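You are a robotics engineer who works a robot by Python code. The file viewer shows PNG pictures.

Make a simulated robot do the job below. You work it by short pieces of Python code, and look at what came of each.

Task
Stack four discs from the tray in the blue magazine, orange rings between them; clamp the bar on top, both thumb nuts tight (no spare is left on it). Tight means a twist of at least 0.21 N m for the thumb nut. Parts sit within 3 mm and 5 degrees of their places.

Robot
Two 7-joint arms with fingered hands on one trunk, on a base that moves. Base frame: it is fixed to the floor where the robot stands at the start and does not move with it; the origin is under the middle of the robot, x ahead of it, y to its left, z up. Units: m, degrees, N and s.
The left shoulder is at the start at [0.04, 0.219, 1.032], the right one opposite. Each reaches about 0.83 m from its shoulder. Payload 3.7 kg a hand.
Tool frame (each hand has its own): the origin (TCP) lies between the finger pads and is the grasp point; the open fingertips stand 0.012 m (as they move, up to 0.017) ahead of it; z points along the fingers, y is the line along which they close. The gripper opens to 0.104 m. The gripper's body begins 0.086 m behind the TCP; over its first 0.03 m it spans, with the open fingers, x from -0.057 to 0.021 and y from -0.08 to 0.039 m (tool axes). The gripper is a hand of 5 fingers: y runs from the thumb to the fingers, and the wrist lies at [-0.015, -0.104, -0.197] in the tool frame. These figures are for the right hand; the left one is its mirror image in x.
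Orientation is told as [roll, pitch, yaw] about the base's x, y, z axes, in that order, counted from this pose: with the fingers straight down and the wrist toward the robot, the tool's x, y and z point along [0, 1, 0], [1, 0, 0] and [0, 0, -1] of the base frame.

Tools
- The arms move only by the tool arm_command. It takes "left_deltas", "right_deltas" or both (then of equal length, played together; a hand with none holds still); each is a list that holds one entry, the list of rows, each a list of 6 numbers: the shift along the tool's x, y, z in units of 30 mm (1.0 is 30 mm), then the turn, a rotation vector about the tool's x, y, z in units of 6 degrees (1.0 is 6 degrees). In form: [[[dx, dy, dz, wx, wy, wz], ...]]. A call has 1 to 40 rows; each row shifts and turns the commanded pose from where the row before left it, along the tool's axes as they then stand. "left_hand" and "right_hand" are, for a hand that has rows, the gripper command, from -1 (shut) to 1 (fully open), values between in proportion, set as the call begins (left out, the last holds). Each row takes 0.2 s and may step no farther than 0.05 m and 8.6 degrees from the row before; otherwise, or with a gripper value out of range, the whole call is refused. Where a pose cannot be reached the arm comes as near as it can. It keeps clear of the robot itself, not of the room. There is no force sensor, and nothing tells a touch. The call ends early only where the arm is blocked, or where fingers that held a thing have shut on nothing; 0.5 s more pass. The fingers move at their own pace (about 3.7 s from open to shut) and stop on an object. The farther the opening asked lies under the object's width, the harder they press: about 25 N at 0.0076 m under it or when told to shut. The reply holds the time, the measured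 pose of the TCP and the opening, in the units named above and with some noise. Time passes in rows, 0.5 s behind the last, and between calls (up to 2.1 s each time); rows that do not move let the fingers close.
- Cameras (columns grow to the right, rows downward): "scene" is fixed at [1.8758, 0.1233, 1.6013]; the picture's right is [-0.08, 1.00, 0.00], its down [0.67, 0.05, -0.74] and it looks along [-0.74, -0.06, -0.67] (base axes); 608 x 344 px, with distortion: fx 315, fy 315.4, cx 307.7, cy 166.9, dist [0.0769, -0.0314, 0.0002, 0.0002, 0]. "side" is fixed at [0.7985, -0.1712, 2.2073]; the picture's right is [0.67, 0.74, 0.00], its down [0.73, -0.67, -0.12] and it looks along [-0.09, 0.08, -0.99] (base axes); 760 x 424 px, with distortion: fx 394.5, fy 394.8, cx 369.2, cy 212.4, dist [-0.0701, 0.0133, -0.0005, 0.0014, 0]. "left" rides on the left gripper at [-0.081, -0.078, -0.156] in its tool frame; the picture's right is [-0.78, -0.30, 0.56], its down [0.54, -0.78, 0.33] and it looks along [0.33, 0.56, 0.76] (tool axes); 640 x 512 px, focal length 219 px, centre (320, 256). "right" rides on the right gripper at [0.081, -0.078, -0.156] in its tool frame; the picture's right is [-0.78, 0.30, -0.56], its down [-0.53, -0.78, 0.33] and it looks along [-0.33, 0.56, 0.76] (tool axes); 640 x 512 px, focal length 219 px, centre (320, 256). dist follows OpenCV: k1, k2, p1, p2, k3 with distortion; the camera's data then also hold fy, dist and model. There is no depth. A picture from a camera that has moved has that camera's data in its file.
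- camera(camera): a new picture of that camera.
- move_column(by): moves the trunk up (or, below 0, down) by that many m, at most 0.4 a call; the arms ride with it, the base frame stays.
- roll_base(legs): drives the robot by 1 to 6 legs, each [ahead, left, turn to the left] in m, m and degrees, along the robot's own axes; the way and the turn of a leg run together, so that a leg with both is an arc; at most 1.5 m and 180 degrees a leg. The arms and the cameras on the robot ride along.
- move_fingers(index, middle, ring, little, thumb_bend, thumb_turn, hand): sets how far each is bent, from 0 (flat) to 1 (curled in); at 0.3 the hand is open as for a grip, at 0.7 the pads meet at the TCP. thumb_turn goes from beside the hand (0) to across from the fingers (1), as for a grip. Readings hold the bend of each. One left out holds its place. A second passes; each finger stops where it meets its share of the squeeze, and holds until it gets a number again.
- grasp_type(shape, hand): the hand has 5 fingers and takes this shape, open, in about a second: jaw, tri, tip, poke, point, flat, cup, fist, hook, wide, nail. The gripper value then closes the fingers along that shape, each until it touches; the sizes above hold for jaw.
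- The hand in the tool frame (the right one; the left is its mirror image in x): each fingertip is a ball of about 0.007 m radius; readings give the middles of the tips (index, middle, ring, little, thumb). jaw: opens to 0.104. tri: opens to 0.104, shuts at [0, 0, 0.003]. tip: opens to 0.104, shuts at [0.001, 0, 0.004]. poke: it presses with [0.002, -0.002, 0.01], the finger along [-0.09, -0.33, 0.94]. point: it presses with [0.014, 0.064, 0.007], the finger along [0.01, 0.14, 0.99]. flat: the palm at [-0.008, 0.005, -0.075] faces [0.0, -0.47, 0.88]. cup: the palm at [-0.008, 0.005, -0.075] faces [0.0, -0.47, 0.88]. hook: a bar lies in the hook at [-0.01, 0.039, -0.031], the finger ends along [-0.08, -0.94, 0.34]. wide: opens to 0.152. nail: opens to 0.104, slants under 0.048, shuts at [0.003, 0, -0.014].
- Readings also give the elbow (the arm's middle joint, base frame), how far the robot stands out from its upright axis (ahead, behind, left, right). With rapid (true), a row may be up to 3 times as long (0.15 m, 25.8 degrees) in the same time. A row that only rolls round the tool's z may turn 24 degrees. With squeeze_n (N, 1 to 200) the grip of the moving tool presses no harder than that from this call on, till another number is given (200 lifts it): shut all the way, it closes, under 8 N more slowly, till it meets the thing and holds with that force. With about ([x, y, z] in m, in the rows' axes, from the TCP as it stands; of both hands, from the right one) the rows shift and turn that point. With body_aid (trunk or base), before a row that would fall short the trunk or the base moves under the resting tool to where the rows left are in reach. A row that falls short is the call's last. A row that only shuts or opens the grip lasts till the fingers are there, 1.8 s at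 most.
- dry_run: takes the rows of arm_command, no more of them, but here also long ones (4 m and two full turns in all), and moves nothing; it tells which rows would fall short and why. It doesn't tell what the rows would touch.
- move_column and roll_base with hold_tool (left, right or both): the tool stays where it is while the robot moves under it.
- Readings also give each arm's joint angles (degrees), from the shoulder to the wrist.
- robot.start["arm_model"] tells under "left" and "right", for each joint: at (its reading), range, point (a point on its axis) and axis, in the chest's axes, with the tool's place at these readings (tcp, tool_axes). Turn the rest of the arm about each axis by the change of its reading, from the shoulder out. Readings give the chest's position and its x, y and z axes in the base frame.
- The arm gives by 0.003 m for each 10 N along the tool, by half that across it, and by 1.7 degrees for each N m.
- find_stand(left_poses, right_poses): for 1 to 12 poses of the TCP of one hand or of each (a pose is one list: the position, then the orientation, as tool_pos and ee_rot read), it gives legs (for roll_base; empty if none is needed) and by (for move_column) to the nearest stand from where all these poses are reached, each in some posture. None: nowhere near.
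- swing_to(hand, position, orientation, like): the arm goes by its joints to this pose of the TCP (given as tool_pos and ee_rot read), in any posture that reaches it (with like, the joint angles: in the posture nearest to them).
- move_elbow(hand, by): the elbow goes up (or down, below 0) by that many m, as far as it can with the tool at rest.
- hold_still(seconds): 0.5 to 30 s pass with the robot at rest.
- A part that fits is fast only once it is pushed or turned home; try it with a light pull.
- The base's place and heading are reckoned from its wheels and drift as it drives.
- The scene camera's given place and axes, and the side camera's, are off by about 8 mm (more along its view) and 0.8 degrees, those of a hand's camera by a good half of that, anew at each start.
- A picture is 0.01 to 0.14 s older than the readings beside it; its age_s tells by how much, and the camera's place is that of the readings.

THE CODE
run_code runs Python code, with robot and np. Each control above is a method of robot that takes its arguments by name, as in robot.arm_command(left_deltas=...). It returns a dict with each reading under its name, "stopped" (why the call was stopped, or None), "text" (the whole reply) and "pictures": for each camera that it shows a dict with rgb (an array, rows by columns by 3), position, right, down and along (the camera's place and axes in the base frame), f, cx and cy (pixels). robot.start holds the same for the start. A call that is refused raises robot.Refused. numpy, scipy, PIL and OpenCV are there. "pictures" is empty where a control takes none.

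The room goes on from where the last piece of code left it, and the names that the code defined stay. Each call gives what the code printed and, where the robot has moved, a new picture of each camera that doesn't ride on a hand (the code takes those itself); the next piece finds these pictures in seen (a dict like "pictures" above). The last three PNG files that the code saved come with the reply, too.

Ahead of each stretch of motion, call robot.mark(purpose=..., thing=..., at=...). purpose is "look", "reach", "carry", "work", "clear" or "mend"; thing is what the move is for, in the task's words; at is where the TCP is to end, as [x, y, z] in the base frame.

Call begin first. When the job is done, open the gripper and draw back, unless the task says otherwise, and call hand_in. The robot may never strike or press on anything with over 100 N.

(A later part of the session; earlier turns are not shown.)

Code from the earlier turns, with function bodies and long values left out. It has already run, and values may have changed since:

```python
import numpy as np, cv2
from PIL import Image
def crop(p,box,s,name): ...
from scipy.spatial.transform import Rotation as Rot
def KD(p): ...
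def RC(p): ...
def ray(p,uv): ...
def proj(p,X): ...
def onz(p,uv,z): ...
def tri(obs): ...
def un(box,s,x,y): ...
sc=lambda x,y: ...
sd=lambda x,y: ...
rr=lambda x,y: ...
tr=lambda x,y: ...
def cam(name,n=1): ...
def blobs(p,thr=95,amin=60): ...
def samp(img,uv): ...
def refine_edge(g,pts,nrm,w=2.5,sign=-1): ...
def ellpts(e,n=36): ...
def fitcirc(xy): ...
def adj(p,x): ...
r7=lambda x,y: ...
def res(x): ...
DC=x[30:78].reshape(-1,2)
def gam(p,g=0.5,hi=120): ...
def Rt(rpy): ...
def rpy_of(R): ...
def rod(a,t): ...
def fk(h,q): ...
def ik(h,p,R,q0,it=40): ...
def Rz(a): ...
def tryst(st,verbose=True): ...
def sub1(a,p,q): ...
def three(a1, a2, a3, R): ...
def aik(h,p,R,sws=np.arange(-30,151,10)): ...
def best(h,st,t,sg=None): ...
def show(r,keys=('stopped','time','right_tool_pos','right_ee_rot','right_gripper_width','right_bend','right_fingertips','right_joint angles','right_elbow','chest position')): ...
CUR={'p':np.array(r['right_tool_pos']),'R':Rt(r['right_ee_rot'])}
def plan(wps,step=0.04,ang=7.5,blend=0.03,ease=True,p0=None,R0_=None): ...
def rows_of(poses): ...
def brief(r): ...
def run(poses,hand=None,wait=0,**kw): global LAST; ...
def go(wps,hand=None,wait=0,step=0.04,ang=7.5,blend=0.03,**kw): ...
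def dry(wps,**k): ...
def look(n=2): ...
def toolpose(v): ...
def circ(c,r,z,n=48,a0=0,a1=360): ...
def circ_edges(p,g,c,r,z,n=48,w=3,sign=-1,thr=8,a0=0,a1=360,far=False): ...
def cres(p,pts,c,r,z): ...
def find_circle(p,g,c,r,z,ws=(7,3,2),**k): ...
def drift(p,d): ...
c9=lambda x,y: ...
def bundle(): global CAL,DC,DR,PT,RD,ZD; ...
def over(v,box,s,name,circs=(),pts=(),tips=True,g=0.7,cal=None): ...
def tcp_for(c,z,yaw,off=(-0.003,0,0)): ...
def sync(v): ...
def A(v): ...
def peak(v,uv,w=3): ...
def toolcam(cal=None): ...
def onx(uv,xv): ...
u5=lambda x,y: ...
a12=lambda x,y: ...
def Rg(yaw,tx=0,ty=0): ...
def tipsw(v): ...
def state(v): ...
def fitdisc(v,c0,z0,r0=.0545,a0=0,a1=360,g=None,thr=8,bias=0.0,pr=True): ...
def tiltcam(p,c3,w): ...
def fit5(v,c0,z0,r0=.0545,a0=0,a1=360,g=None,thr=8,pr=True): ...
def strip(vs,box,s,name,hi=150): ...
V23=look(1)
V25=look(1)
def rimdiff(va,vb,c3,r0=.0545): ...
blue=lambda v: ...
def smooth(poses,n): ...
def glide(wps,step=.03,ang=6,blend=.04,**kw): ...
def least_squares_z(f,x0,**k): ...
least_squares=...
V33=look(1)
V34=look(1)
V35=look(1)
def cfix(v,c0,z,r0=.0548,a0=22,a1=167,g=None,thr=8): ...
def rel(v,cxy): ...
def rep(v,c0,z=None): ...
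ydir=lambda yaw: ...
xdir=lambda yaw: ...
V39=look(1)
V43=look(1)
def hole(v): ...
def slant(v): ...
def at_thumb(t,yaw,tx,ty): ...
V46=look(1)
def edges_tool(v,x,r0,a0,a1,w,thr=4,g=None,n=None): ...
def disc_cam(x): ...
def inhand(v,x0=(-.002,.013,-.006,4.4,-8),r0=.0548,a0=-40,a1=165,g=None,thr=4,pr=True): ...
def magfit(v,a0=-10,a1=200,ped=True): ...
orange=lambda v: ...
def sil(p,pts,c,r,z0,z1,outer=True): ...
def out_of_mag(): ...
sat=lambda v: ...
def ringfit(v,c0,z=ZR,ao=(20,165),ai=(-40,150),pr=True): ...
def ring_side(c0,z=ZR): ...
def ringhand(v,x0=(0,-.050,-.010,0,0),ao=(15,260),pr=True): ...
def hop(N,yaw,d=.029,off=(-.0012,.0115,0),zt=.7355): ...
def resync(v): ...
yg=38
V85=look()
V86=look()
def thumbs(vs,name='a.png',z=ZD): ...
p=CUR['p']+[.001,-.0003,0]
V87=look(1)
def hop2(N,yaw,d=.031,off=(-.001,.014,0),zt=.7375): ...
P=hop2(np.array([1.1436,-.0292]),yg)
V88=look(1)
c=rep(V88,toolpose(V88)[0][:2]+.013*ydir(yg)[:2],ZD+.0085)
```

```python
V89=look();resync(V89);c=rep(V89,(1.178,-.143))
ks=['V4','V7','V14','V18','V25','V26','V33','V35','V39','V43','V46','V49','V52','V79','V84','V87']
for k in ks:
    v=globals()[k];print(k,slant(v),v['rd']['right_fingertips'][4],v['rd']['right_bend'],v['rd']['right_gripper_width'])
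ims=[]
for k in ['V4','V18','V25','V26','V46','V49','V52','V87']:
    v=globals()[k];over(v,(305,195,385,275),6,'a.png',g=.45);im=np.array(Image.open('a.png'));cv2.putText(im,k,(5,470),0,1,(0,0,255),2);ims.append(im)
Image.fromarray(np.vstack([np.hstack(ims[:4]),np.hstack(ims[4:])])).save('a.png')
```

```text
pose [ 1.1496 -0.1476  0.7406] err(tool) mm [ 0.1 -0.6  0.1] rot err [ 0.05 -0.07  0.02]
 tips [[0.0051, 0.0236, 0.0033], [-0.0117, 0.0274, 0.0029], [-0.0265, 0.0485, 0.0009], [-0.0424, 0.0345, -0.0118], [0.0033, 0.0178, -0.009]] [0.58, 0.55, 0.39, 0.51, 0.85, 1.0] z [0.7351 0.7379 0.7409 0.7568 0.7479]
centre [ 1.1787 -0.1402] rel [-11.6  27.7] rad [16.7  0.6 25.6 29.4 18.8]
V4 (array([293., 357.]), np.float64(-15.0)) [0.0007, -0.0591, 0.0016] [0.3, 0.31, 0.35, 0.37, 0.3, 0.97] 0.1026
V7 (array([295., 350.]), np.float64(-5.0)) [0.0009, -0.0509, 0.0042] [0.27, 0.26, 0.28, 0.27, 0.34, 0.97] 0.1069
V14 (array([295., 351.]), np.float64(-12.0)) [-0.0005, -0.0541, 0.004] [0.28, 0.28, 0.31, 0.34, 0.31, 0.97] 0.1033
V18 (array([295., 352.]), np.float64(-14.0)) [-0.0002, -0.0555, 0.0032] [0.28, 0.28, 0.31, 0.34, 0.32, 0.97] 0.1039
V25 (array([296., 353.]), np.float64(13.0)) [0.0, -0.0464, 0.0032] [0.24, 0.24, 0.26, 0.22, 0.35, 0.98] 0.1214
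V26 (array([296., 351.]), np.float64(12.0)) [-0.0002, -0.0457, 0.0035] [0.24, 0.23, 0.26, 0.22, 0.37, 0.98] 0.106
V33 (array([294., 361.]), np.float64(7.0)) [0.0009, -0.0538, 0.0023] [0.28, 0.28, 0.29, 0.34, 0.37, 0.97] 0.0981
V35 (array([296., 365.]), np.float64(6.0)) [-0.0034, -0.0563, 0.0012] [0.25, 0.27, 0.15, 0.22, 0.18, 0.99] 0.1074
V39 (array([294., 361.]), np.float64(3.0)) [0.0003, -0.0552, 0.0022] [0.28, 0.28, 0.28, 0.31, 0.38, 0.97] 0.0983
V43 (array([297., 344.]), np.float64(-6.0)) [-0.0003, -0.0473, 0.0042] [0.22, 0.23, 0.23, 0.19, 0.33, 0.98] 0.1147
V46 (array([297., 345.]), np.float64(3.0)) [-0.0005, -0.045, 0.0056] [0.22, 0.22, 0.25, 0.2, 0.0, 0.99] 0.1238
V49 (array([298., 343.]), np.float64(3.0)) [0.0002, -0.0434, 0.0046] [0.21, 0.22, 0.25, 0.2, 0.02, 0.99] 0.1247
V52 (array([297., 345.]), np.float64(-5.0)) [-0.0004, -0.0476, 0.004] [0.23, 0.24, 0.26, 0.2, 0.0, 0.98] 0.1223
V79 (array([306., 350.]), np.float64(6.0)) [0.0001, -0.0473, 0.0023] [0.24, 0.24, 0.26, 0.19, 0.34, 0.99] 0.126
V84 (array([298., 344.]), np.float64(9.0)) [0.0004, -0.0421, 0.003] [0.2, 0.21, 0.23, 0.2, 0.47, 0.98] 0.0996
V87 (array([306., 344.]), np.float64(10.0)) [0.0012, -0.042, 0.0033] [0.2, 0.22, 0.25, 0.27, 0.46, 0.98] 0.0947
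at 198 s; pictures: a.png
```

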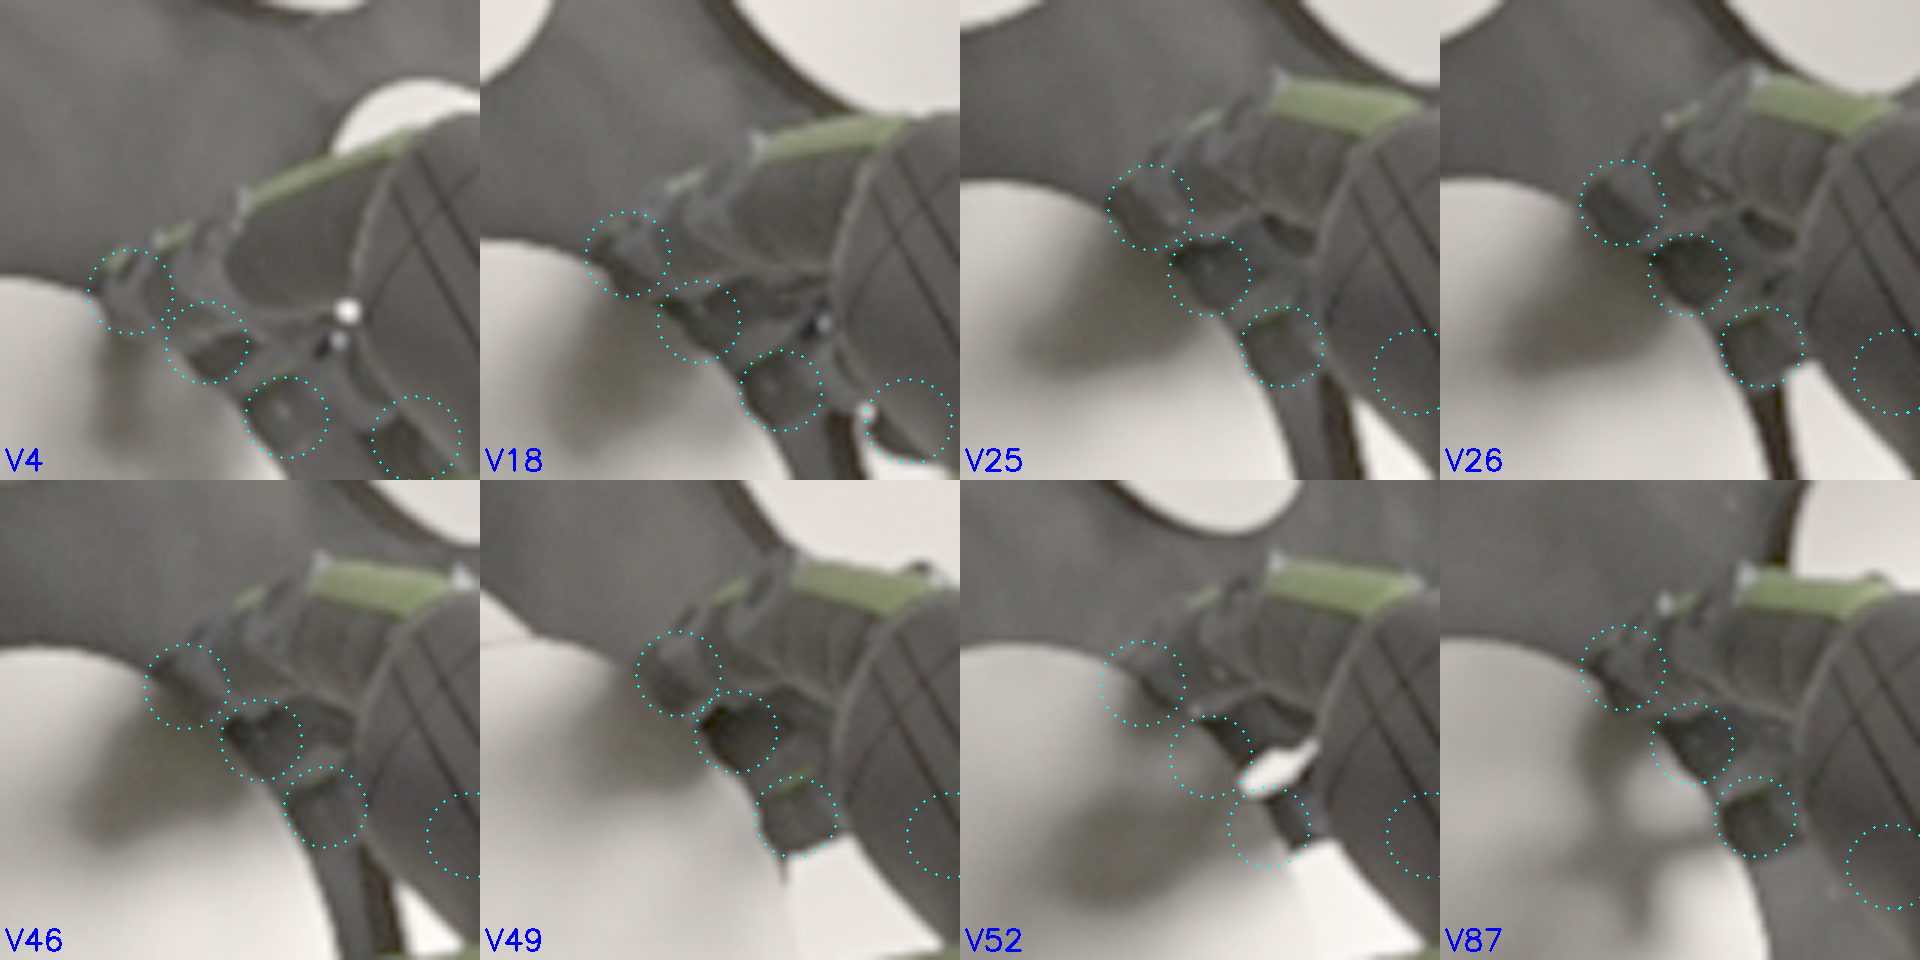

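```python
def lev(v,r0=.0545):
    p,R=toolpose(v);yaw=rpy_of(R)[2];rv=np.degrees(Rot.from_matrix(Rt([0,0,yaw]).T@R).as_rotvec())[:2]
    cc=cfix(v,(p+R@[0,.010,0])[:2],ZD,a0=-40);x=np.r_[R.T@(np.r_[cc,ZD]-p),rv]
    for w in(4,2,2):
        pts=edges_tool(v,x,.0548,-75,160,w,6)
        s=least_squares(lambda y:cres(disc_cam(np.r_[y,rv]),pts,np.zeros(2),r0,0),x[:3],x_scale=.001,loss='cauchy',f_scale=.3);x=np.r_[s.x,rv]
    T=(np.array(v['rd']['right_fingertips'])-x[:3])@Rg(0,*rv).T
    return x,T
for k in ['V4','V7','V11','V17','V18','V22','V23','V24','V25','V33','V35','V39','V42','V43','V45','V46','V74','V76','V78','V79','V82','V83','V85','V86','V87']:
    v=globals()[k];x,T=lev(v);p,R=toolpose(v)
    print(k,(x[:3]*1e3).round(1),x[3:].round(1),'top z',(p+R@x[:3])[2].round(4),'h',(T[[0,1,2,4],2]*1e3).round(1),'rad',(np.linalg.norm(T[[0,1,2,4],:2],axis=1)*1e3).round(1),'dz',round((p[2]+v['rd']['right_tool_pos'][2])*500-v['cmd'][0][2]*1e3,1))
```

```text
V4 [-2.3 -1.8  3.5] [-0.  -0.3] top z 0.7236 h [ 0.  -0.9  2.1  1.9] rad [59.4 60.9 60.9 57.4] dz 2.1
V7 [-3.   7.   0.1] [1.3 0. ] top z 0.723 h [ 2.6 -1.1  0.3 -2.9] rad [59.5 60.9 60.  58.1] dz 0.3
V11 [-2.6  1.1  1.5] [ 1.2 -3.2] top z 0.7236 h [-3.  -1.3  1.7 -0. ] rad [61.8 62.1 60.7 58.6] dz 4.9
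V17 [-1.6  2.4  0.5] [ 0.1 -2.5] top z 0.723 h [-0.1 -1.1  1.8 -1.1] rad [61.2 59.7 62.3 60.3] dz 6.0
V18 [-1.9  3.3  0.8] [ 0.4 -2.4] top z 0.7233 h [-0.1 -1.4  1.8 -2. ] rad [60.4 59.5 61.4 58.8] dz 6.4
V22 [-1.9 11.4 -3.6] [ 4.  -7.2] top z 0.7233 h [-0.7  0.3  6.6 10.5] rad [64.  64.5 69.1 87.2] dz -1.4
V23 [-1.6 10.9 -1.8] [ 3.8 -7.6] top z 0.7239 h [-0.8 -1.7  1.7 -1.2] rad [62.1 62.4 62.6 58.1] dz 1.1
V24 [-1.6  9.9 -1.6] [ 3.2 -7.9] top z 0.7235 h [ 0.4 -1.4  1.4 -1.4] rad [61.8 61.9 61.8 57.9] dz 4.7
V25 [-1.8 11.5 -1. ] [ 3.7 -8.1] top z 0.7229 h [ 0.5 -1.   3.6 -0.8] rad [60.3 59.9 60.3 58.1] dz 5.1
V33 [-3.2  3.8  0.7] [ 1.6 -5.8] top z 0.7236 h [-2.1 -1.6  2.6 -0.4] rad [60.5 61.4 62.5 57.7] dz 4.8
V35 [-3.   3.3  1.3] [ 1.3 -5.9] top z 0.7232 h [-0.8 -0.7 11.2  1.5] rad [62.4 61.7 81.2 59.6] dz 6.0
V39 [-2.3  3.1 -0.1] [ 0.1 -6.2] top z 0.7256 h [-1.6 -1.1  5.4 -2.4] rad [60.7 60.8 64.1 58.4] dz 5.3
V42 [-0.9 11.8 -1.4] [ 4.1 -9.6] top z 0.7238 h [ 0.6  2.5  9.6 13. ] rad [65.4 64.8 70.1 88.1] dz -0.1
V43 [-1.4 12.1 -0.4] [ 4.1 -9.6] top z 0.7229 h [ 1.4  1.1  5.2 -0.5] rad [60.8 62.6 64.1 59.6] dz 1.0
V45 [-1.1 11.8 -2.7] [ 4.4 -9.5] top z 0.7239 h [-2.1 -1.5  2.6 -2.4] rad [61.4 62.8 64.5 59.5] dz 6.5
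V46 [-1.3 12.6 -2.4] [ 4.6 -9.4] top z 0.7237 h [-2.7 -1.4  3.3 -3.3] rad [59.4 62.  61.4 58.1] dz 7.2
V74 [-1.  12.6 -1. ] [ 4.2 -9.4] top z 0.7231 h [ 1.3  3.4  7.2 12.5] rad [62.4 64.9 66.9 87.6] dz 0.3
V76 [-1.  12.6  0.1] [ 4.1 -9.3] top z 0.723 h [1.4 2.2 6.3 4.9] rad [60.8 61.2 62.7 67.9] dz 0.6
V78 [-1.4 10.2 -3.3] [ 4. -9.] top z 0.7242 h [-2.6 -0.7  1.6 -1.9] rad [61.8 61.2 63.7 60.3] dz 5.9
V79 [-1.5 10.4 -2.7] [ 4.3 -9. ] top z 0.7218 h [-1.9 -0.   1.2 -0.9] rad [60.4 59.8 60.7 57.9] dz 5.2
V82 [-1.5 10.8 -1.2] [ 4.3 -9.5] top z 0.7238 h [ 0.4  2.6  8.4 14.1] rad [64.8 66.2 70.7 87.4] dz -0.8
V83 [-1.  14.8 -1.3] [ 4.3 -9.5] top z 0.7224 h [ 0.6  2.5  4.  -0.2] rad [61.3 59.8 60.8 57.1] dz -0.2
V85 [-0.5 12.2 -1.8] [ 3.8 -9.1] top z 0.7231 h [-0.5 -0.4  2.7 -1. ] rad [61.3 61.  61.9 56.9] dz 7.3
V86 [-0.3 12.4 -2.1] [ 4.  -8.9] top z 0.7244 h [-2.4 -1.9  2.5 -1.4] rad [61.3 60.9 59.2 56.1] dz 7.9
V87 [ 0.3 14.3 -1.1] [ 3.8 -8.9] top z 0.7222 h [-0.1 -0.4  3.1 -0.7] rad [60.4 59.7 59.9 56.4] dz -3.2
at 198 s; pictures: none, as the robot has not moved
```

```python
def air(v,x0,r0=.0545):
    x=np.array(x0,float)
    for w in(6,3,2,2):
        pts=edges_tool(v,x,.0548,-75,160,w,6)
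        s=least_squares(lambda y:cres(disc_cam(y),pts,np.zeros(2),r0,0),x,x_scale=[.001]*3+[1,1],loss='cauchy',f_scale=.3);x=s.x
    T=(np.array(v['rd']['right_fingertips'])-x[:3])@Rg(0,*x[3:]).T
    return x,T
for k in ['V18','V19','V25','V26','V27','V28','V46','V47','V48','V49','V50','V51','V52','V86','V87']:
    v=globals()[k];x,T=air(v,(-.0015,.012 if k not in('V18','V19') else .003,-.002,4,-8));p,R=toolpose(v)
    print(k,v['rd']['time'],(x[:3]*1e3).round(1),x[3:].round(1),'h',(T[[0,1,2,4],2]*1e3).round(1),'rad',(np.linalg.norm(T[[0,1,2,4],:2],axis=1)*1e3).round(1),'dz',round((p[2]+v['rd']['right_tool_pos'][2])*500-v['cmd'][0][2]*1e3,1))
for k in ['V8','V20','V29','V40','V33','V34','V35','V38','V39']:
    v=globals()[k];print(k,v['rd']['time'],v['rd']['right_bend'],v['rd']['stopped'],[l for l in v['rd']['text'].split('\n') if not l.startswith(('left_','right','time','trunk','robot x','stands','chest'))])
strip([V33,V34,V35,V39],(260,200,400,410),3.4,'a.png',200)
```

```text
V18 45.0 [-2.4  4.4  3. ] [ 1.6 -2.2] h [ 0.9 -0.5  2.7  1.3] rad [59.4 58.3 60.2 60. ] dz 6.4
V19 46.8 [-2.2  4.9  4.9] [ 2.3 -2.3] h [2.1 0.8 3.1 4.8] rad [59.1 59.2 59.9 58.5] dz -3.0
V25 60.2 [-1.8 11.3 -1.4] [ 3.5 -8.2] h [ 0.3 -1.2  3.4 -1.2] rad [60.5 60.1 60.5 57.9] dz 5.1
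V26 61.9 [-1.6 12.9  0.9] [ 4.2 -8.4] h [1.6 0.5 5.3 1.5] rad [59.1 58.7 59.2 58.7] dz -1.5
V27 61.9 [-1.6 12.8  0.8] [ 4.2 -8.4] h [1.6 0.5 5.2 1.4] rad [59.2 58.7 59.3 58.6] dz -1.5
V28 64.9 [-1.5 12.  -0.5] [ 3.6 -9.9] h [ 0.3  0.   3.8 -0.5] rad [60.  59.5 59.2 57.9] dz -1.9
V46 104.4 [-1.7 14.  -0.3] [ 5.7 -9.2] h [-1.7 -0.5  4.3 -0.1] rad [58.4 60.7 60.1 59.3] dz 7.2
V47 106.9 [-2.4 11.  -1.5] [  3.6 -10.7] h [-0.1 -0.3  3.1 -2.1] rad [61.  61.1 59.9 58.5] dz -1.1
V48 108.2 [-2.9 16.5  6. ] [ 7.2 -9.2] h [3.2 4.8 7.3 8.1] rad [57.1 57.2 55.3 61.9] dz -0.8
V49 111.0 [-2.1 16.8  1.7] [  4.9 -12.5] h [2.5 3.1 7.  1.7] rad [58.3 58.  55.4 60.2] dz -0.8
V50 113.3 [-4.4 15.7 -2.5] [ 6.1 -6.4] h [-2.4 -4.2 -0.5  1.1] rad [59.2 57.  57.4 70.9] dz 0.7
V51 114.5 [-4.1 14.4 -4.7] [ 5.1 -6.1] h [-5.1 -5.3 -2.9 -5.2] rad [58.7 58.1 56.8 61.4] dz 0.4
V52 117.2 [-2.4 13.2 -4.4] [ 6.  -8.2] h [-5.8 -6.  -3.4 -2.2] rad [58.5 57.4 57.3 61.4] dz 0.6
V86 194.0 [-0.4 12.6 -1.7] [ 4.3 -9.1] h [-2.4 -1.8  2.6 -0.7] rad [61.1 60.7 59.  56.3] dz 7.9
V87 195.1 [ 0.4 14.  -1.4] [ 3.9 -9.2] h [-0.5 -0.7  2.9 -1. ] rad [60.6 60.  60.2 56.2] dz -3.2
V8 21.2 [0.45, 0.47, 0.33, 0.38, 0.65, 1.0] stopped in row 4 (right hand): the held thing left the tool; the commanded pose is now the measured one ['stopped in row 4 (right hand): the held thing left the tool; the commanded pose is now the measured one']
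V20 47.9 [0.4, 0.43, 0.35, 0.4, 0.45, 1.0] stopped in row 4 (right hand): the held thing left the tool; the commanded pose is now the measured one ['stopped in row 4 (right hand): the held thing left the tool; the commanded pose is now the measured one']
V29 65.9 [0.33, 0.37, 0.3, 0.34, 0.62, 1.0] stopped in row 3 (right hand): the held thing left the tool; the commanded pose is now the measured one ['stopped in row 3 (right hand): the held thing left the tool; the commanded pose is now the measured one']
V40 91.1 [0.63, 0.61, 0.28, 0.56, 0.63, 1.0] stopped in row 10 (right hand): the held thing left the tool; the commanded pose is now the measured one ['stopped in row 10 (right hand): the held thing left the tool; the commanded pose is now the measured one']
V33 78.3 [0.28, 0.28, 0.29, 0.34, 0.37, 0.97] None []
V34 79.2 [0.26, 0.28, 0.16, 0.22, 0.33, 0.98] None []
V35 80.1 [0.25, 0.27, 0.15, 0.22, 0.18, 0.99] None []
V38 88.1 [0.28, 0.27, 0.27, 0.31, 0.38, 0.97] None []
V39 88.8 [0.28, 0.28, 0.28, 0.31, 0.38, 0.97] None []
at 198 s; pictures: a.png
```

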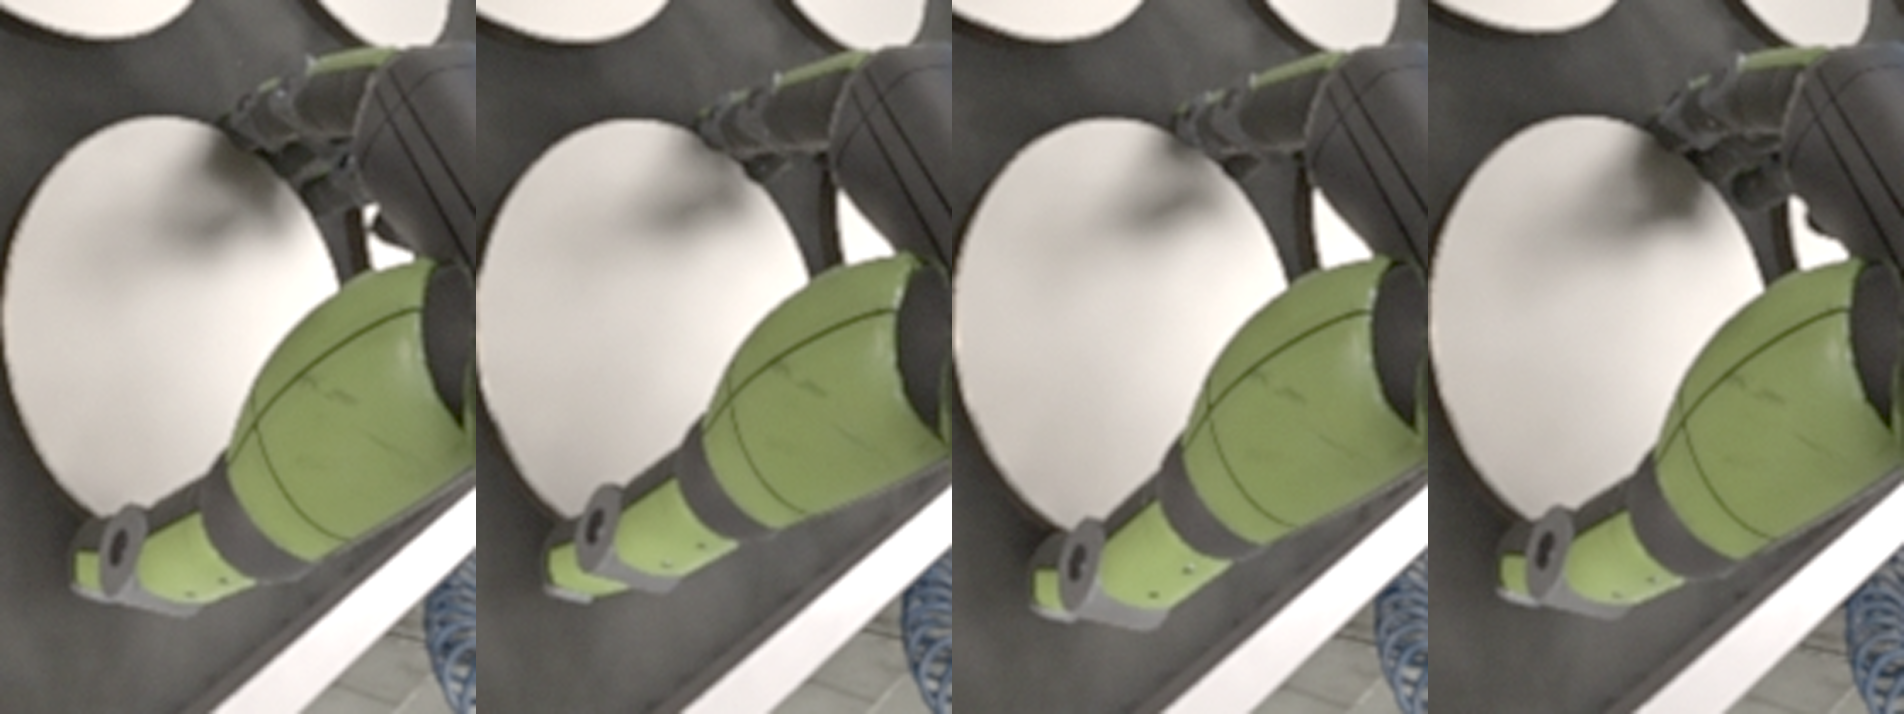

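```python
for k in ['V51','V52','V53','V54','V55','V56']:
    v=globals()[k];x,T=air(v,(-.0018,.012,-.0055,4.5,-8.5));p,R=toolpose(v)
    print(k,v['rd']['time'],(x[:3]*1e3).round(1),x[3:].round(1),'h',(T[[0,1,2,4],2]*1e3).round(1),'rad',(np.linalg.norm(T[[0,1,2,4],:2],axis=1)*1e3).round(1),'dz',round((p[2]+v['rd']['right_tool_pos'][2])*500-v['cmd'][0][2]*1e3,1))
ims=[]
for k in ['V73','V42','V60','V1','V5','V4','V18','V7','V23','V26','V39','V43','V46','V50','V52','V76','V83','V87']:
    v=globals()[k];over(v,(270,285,405,420),2.4,'a.png',g=.6);im=np.array(Image.open('a.png'));cv2.putText(im,k+' %.0f %.2f'%(v['rd']['right_fingertips'][4][1]*1e3,v['rd']['right_bend'][4]),(5,25),0,.8,(0,0,255),2);ims.append(im)
Image.fromarray(np.vstack([np.hstack(ims[i:i+6]) for i in(0,6,12)])).save('a.png')
```

```text
V51 114.5 [-4.1 14.4 -4.7] [ 5.1 -6.1] h [-5.1 -5.3 -2.9 -5.2] rad [58.7 58.1 56.8 61.4] dz 0.4
V52 117.2 [-2.8 14.8 -1.9] [ 7.2 -8.6] h [-4.5 -4.5 -1.7  1.6] rad [57.3 55.9 55.8 62.7] dz 0.6
V53 121.2 [-2.9 14.5 -1.9] [ 7.3 -9.1] h [-4.8 -4.7 -1.7  1.7] rad [57.6 56.2 56.1 62.4] dz 1.8
V54 122.4 [-2.2 13.1 -4.6] [  6.1 -14.1] h [-6.6 -5.2 -1.2 -2.5] rad [58.7 58.3 57.6 60.6] dz 2.2
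V55 123.7 [-2.1 11.9 -6.2] [  4.9 -10.2] h [-6.4 -6.7 -3.4 -6.4] rad [59.8 58.8 59.7 59.7] dz 0.5
V56 125.7 [-2.6 12.6 -4.6] [ 5.2 -6.7] h [-5.3 -4.9 -3.6 -4.5] rad [58.8 59.  58.8 60.3] dz -0.7
at 198 s; pictures: a.png
```

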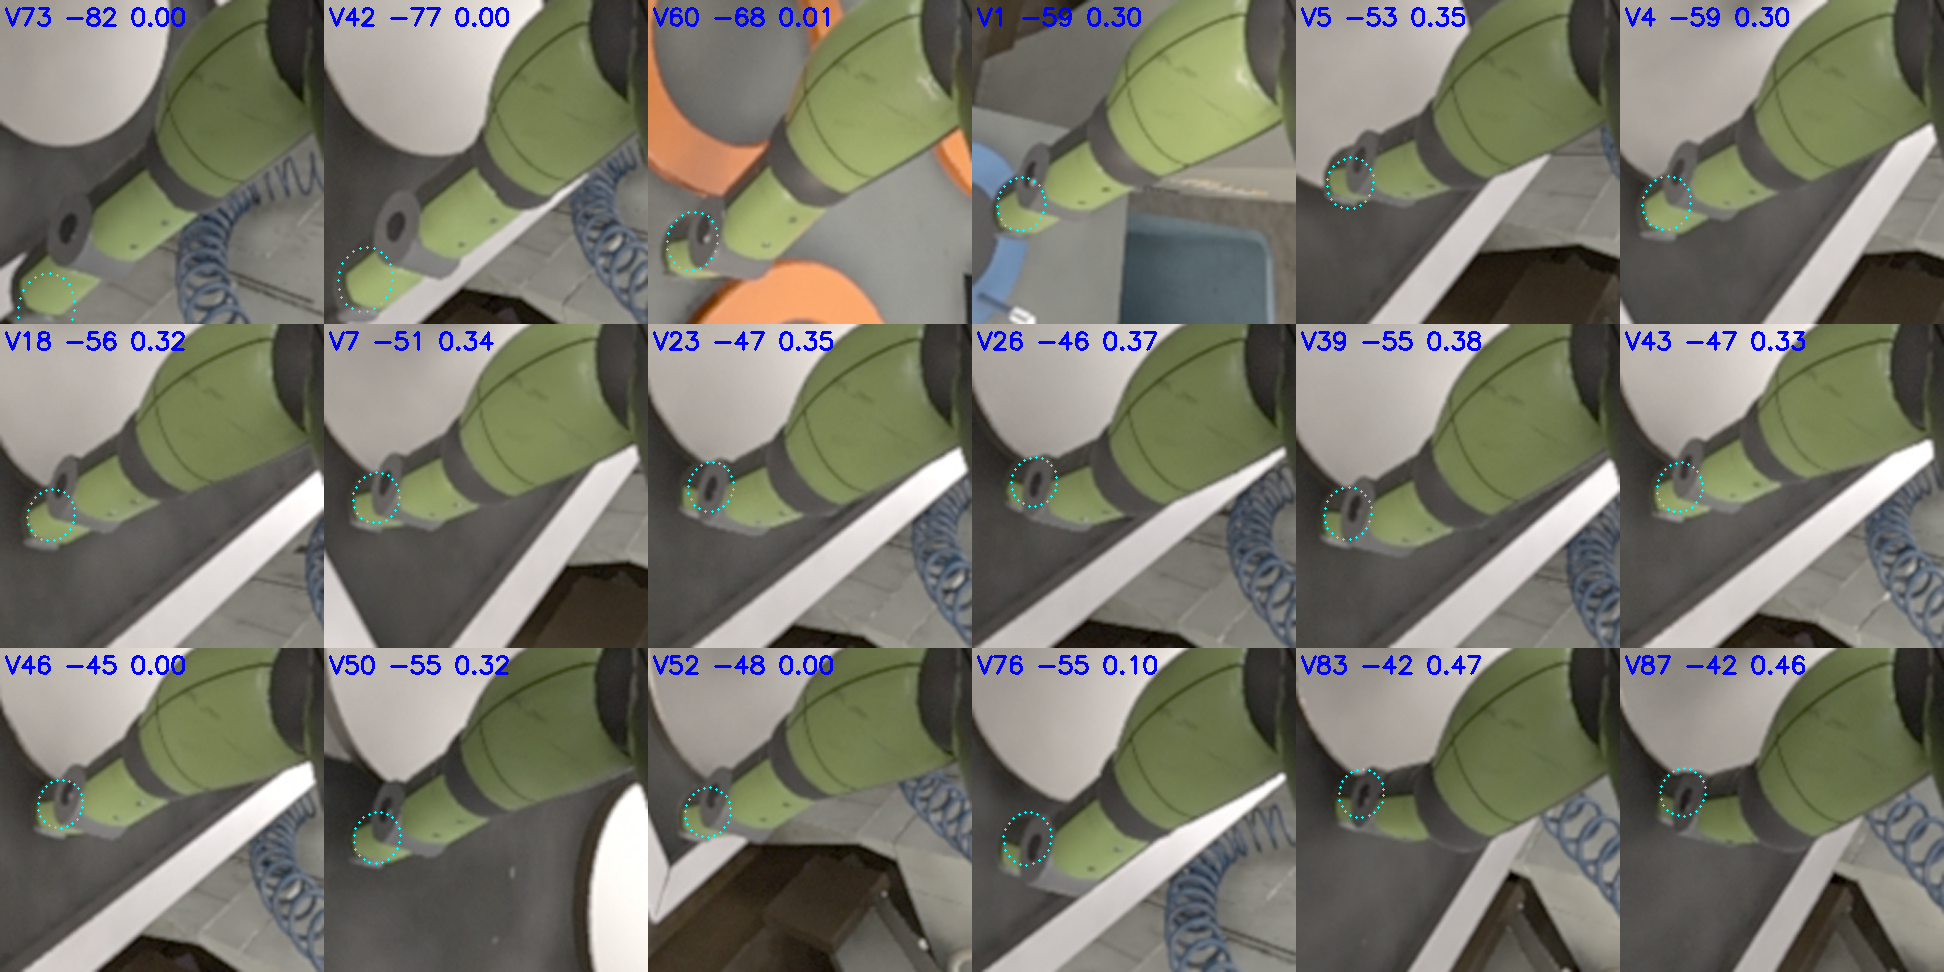

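```python
p=A(V89);gg=V89['rgb'].mean(2)
s=cam('side',2);ps=A(s)
for k in(7,1):
    f=find_circle(p,gg,DC[k],.0548,ZD,n=72,thr=8);f2=find_circle(ps,s['rgb'].mean(2),DC[k],.0548,ZD,n=72,thr=8);print(k,DC[k],f[0],f[1],f2[0])
yg=40
g=tcp_for(c,.7255,yg,(-.0015,.0100,0));print(g)
robot.mark(purpose='mend',thing='disc',at=list(map(float,g)))
r=glide([(np.r_[g[:2],.743],Rg(yg,4.5,-9),.0028)],ang=2,hand=.81,squeeze_n=8,wait=2)
V90=look();c=rep(V90,c)
over(V90,(160,180,460,480),3,'a.png',circs=[(c,.0548,ZD)])
```

```text
7 [ 1.1434 -0.029 ] [ 1.1426 -0.0295] 0.05404996785295881 [ 1.1433 -0.0292]
1 [ 1.3052 -0.1318] [ 1.3039 -0.1323] 0.05462586940095617 [ 1.3052 -0.1321]
[ 1.1701 -0.1455  0.7255]
t 200.9 stop None pos [1.1709, -0.1469, 0.7436] rot [-9.0, 3.9, 39.6] err mm [ 0.8 -1.4  0.6] w 0.1393 q [47.4, 5.4, -31.5, 43.7, 33.1, -52.1, -28.6]
["right joints allow a turn about the tool's z of: [80.0, -20.0]"]
pose [ 1.171  -0.1453  0.7437] err(tool) mm [-0.5  0.8 -0.7] rot err [-0.45  0.04  0.33]
 tips [[0.0064, 0.0746, -0.0072], [-0.0114, 0.0759, -0.0073], [-0.0272, 0.076, -0.0114], [-0.0439, 0.0727, -0.0318], [0.0001, -0.0762, -0.0094]] [0.2, 0.21, 0.19, 0.07, 0.0, 1.0] z [0.7446 0.7474 0.7539 0.7768 0.7582]
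centre [ 1.1802 -0.1396] rel [-1.5 10.7] rad [64.7 66.2 70.3 74.3 86.1]
at 201 s; pictures: scene, side, a.png
```

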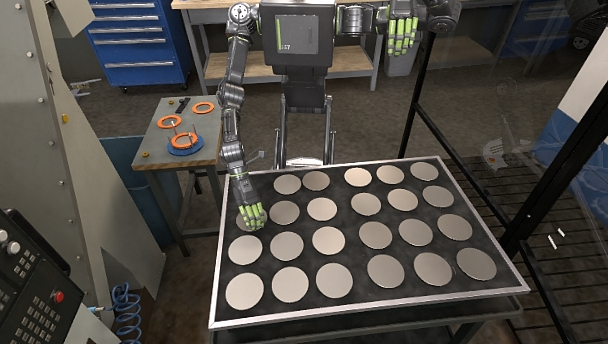

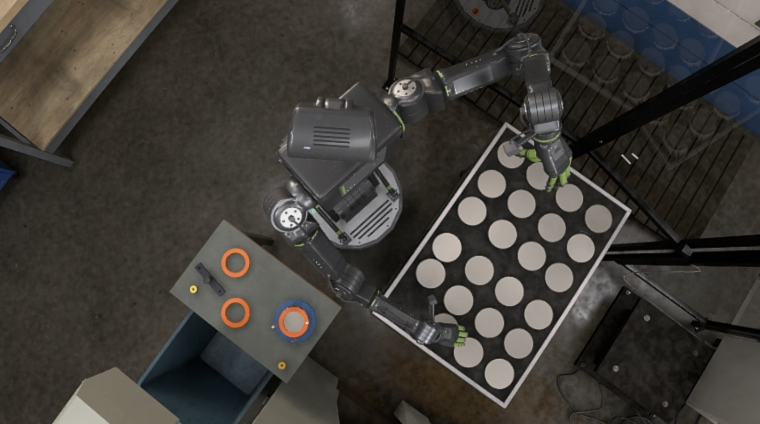

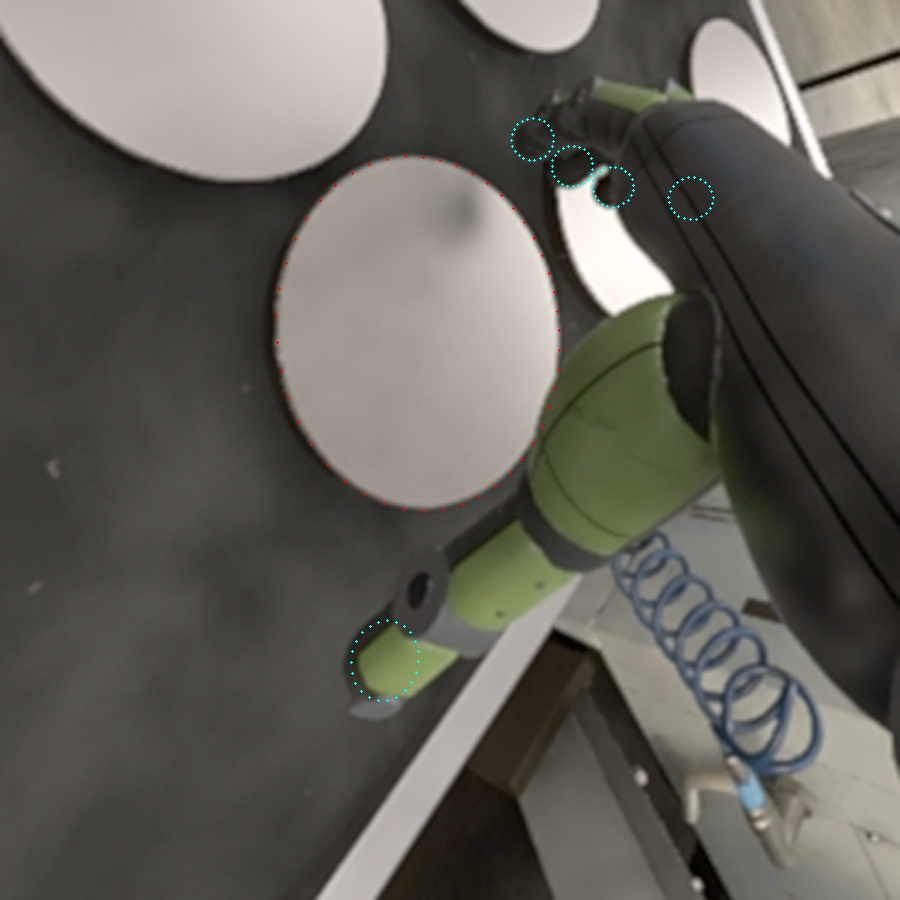

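```python
p=CUR['p']
r=run([(np.r_[p[:2],z],Rg(yg,4.8,-9)) for z in(.738,.731,.7265,.7248)])
V91=look();c=rep(V91,c)
def hh(v):
    x,T=lev(v);print('disc',(x[:3]*1e3).round(1),x[3:].round(1),'h',(T[[0,1,2,4],2]*1e3).round(1),'rad',(np.linalg.norm(T[[0,1,2,4],:2],axis=1)*1e3).round(1));return x,T
x,T=hh(V91)
assert .0085<x[1]<.0125
r=run([],hand=-1,wait=1,squeeze_n=8)
V92=look();c=rep(V92,c);hh(V92)
strip([V23,V43,V92],(260,200,400,410),4,'a.png',200)
```

```text
t 202.0 stop None pos [1.1724, -0.1457, 0.7248] rot [-8.7, 4.5, 39.6] err mm [ 2.3 -0.2  0. ] w 0.1393 q [48.9, 3.4, -31.2, 36.2, 34.3, -48.0, -31.8]
["right joints allow a turn about the tool's z of: [70.0, -10.0]"]
pose [ 1.1729 -0.1445  0.724 ] err(tool) mm [-0.9  2.9  0.7] rot err [-0.27  0.35  0.14]
 tips [[0.0064, 0.0746, -0.0072], [-0.0114, 0.0759, -0.0073], [-0.0272, 0.076, -0.0114], [-0.0439, 0.0727, -0.0318], [0.0001, -0.0762, -0.0094]] [0.2, 0.21, 0.19, 0.07, 0.0, 1.0] z [0.7243 0.727  0.7334 0.7563 0.7392]
centre [ 1.1802 -0.1391] rel [-0.5  9. ] rad [66.3 68.  72.3 76.6 84.3]
disc [-0.   8.9  0.3] [ 4.5 -8.7] h [ 1.3  4.  10.4 16.1] rad [66.4 68.2 72.6 84.1]
t 205.7 stop None pos [1.1709, -0.1459, 0.7238] rot [-8.7, 4.5, 39.6] err mm [ 0.8 -0.4 -1. ] w 0.1057 q [48.7, 3.6, -31.2, 36.5, 34.3, -48.1, -31.7]
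["right joints allow a turn about the tool's z of: [70.0, -10.0]"]
pose [ 1.1717 -0.1462  0.7235] err(tool) mm [-1.3  0.9  1.5] rot err [-0.31  0.24  0.13]
 tips [[0.0059, 0.0705, -0.0057], [-0.0116, 0.0702, -0.0023], [-0.028, 0.0651, -0.0039], [-0.0434, 0.0633, -0.0242], [-0.0001, -0.048, 0.0031]] [0.24, 0.24, 0.27, 0.23, 0.36, 0.98] z [0.7227 0.7221 0.7265 0.749  0.7242]
centre [ 1.1795 -0.1402] rel [-0.4  9.8] rad [61.2 61.4 61.8 67.8 57.9]
disc [ 0.   9.7 -0.3] [ 4.4 -8.8] h [-0.3 -1.   3.5  1.1] rad [61.3 61.6 62.  57.8]
at 206 s; pictures: scene, side, a.png
```

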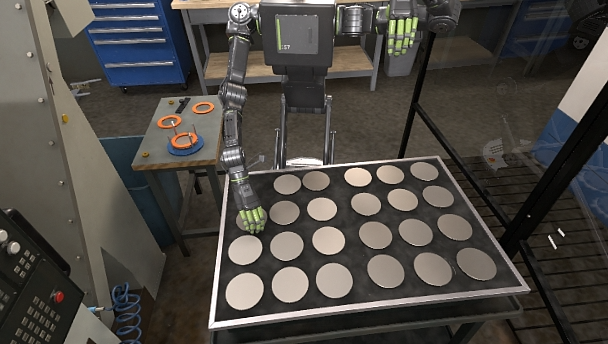

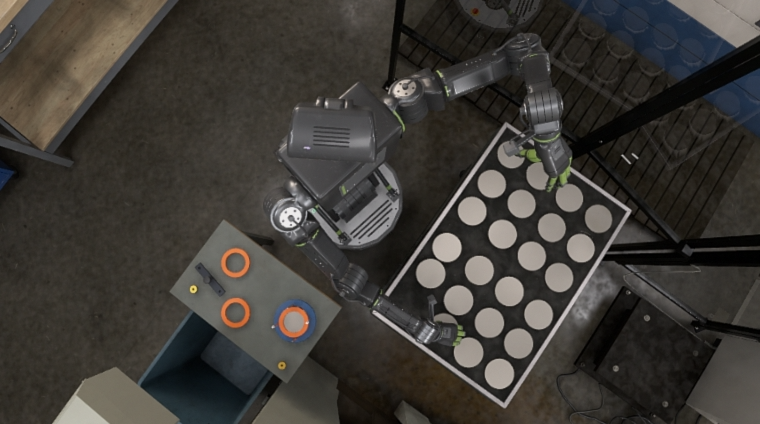

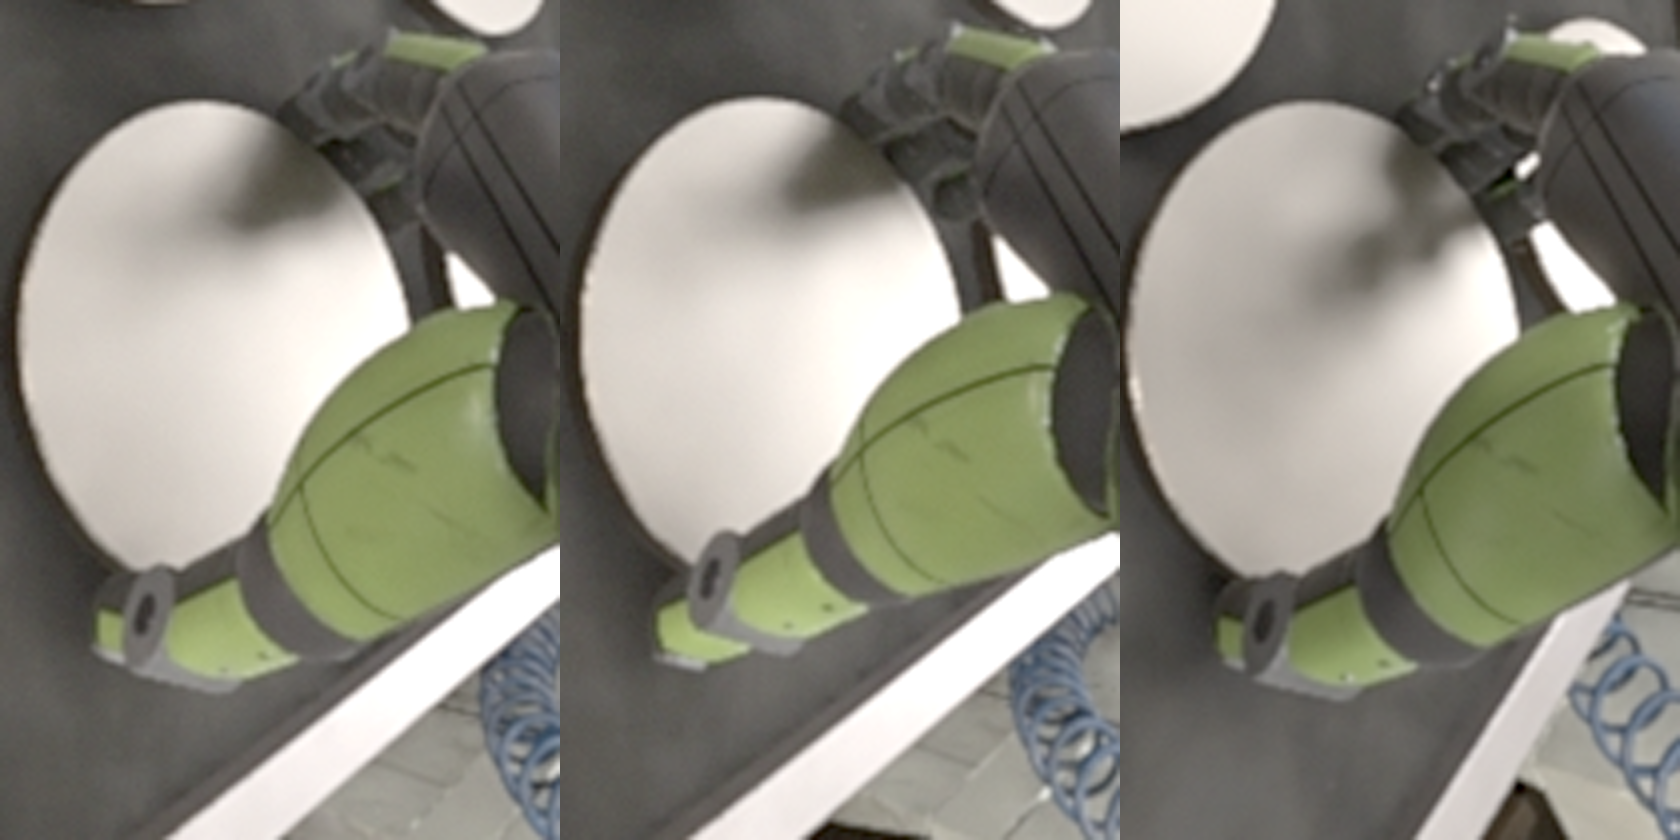

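```python
p=CUR['p']+.0012*xdir(yg)-.001*ydir(yg)
r=run([(np.r_[p[:2],.7235],Rg(yg,4.3,-8.8)),(np.r_[p[:2],.720],Rg(yg,4.2,-8.6)),(np.r_[p[:2],.716],Rg(yg,4.6,-8.6))],squeeze_n=2)
V93=look();state(V93);hh(V93)
r=run([],wait=1,squeeze_n=22)
V94=look();c=rep(V94,c);hh(V94)
strip([V25,V93,V94],(260,200,400,410),4,'a.png',200)
```

```text
t 206.8 stop None pos [1.1708, -0.1449, 0.7205] rot [-8.7, 3.5, 39.5] err mm [2.3 0.3 4.5] w 0.1224 q [48.2, 3.5, -30.9, 36.1, 34.8, -46.6, -32.4]
["right joints allow a turn about the tool's z of: [70.0, -10.0]"]
pose [ 1.1717 -0.1436  0.722 ] err(tool) mm [-1.6  3.1 -6. ] rot err [-1.2  -0.16  0.34]
 tips [[0.0058, 0.072, -0.0061], [-0.0109, 0.0696, -0.003], [-0.028, 0.0659, -0.0031], [-0.0437, 0.0615, -0.0218], [-0.0004, -0.0499, 0.0027]] [0.22, 0.24, 0.26, 0.24, 0.34, 0.98] z [0.7229 0.7225 0.7255 0.7466 0.7223]
disc [-1.5  8.8 -2.8] [ 3.3 -8.8] h [-1.6 -1.9  1.  -2.2] rad [63.7 61.5 63.  58.9]
t 207.5 stop None pos [1.1704, -0.1451, 0.7213] rot [-8.7, 3.6, 39.4] err mm [1.9 0.1 5.3] w 0.1217 q [48.4, 3.5, -30.9, 36.0, 34.8, -46.8, -32.4]
["right joints allow a turn about the tool's z of: [70.0, -10.0]"]
pose [ 1.1707 -0.1455  0.7225] err(tool) mm [-2.6  1.1 -6.3] rot err [-0.82 -0.21  0.3 ]
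 tips [[0.0059, 0.0698, -0.0046], [-0.0109, 0.0696, -0.003], [-0.0285, 0.0641, -0.0033], [-0.0437, 0.0615, -0.0218], [-0.0012, -0.048, 0.0029]] [0.25, 0.24, 0.27, 0.24, 0.33, 0.98] z [0.7216 0.7226 0.726  0.7467 0.723 ]
centre [ 1.1799 -0.1405] rel [-2.  10.3] rad [60.2 60.  60.  65.1 58.4]
disc [-1.5  9.5 -1.8] [ 3.7 -8.8] h [-2.3 -1.3  2.1 -1. ] rad [60.8 60.9 60.9 57.6]
at 208 s; pictures: scene, side, a.png
```

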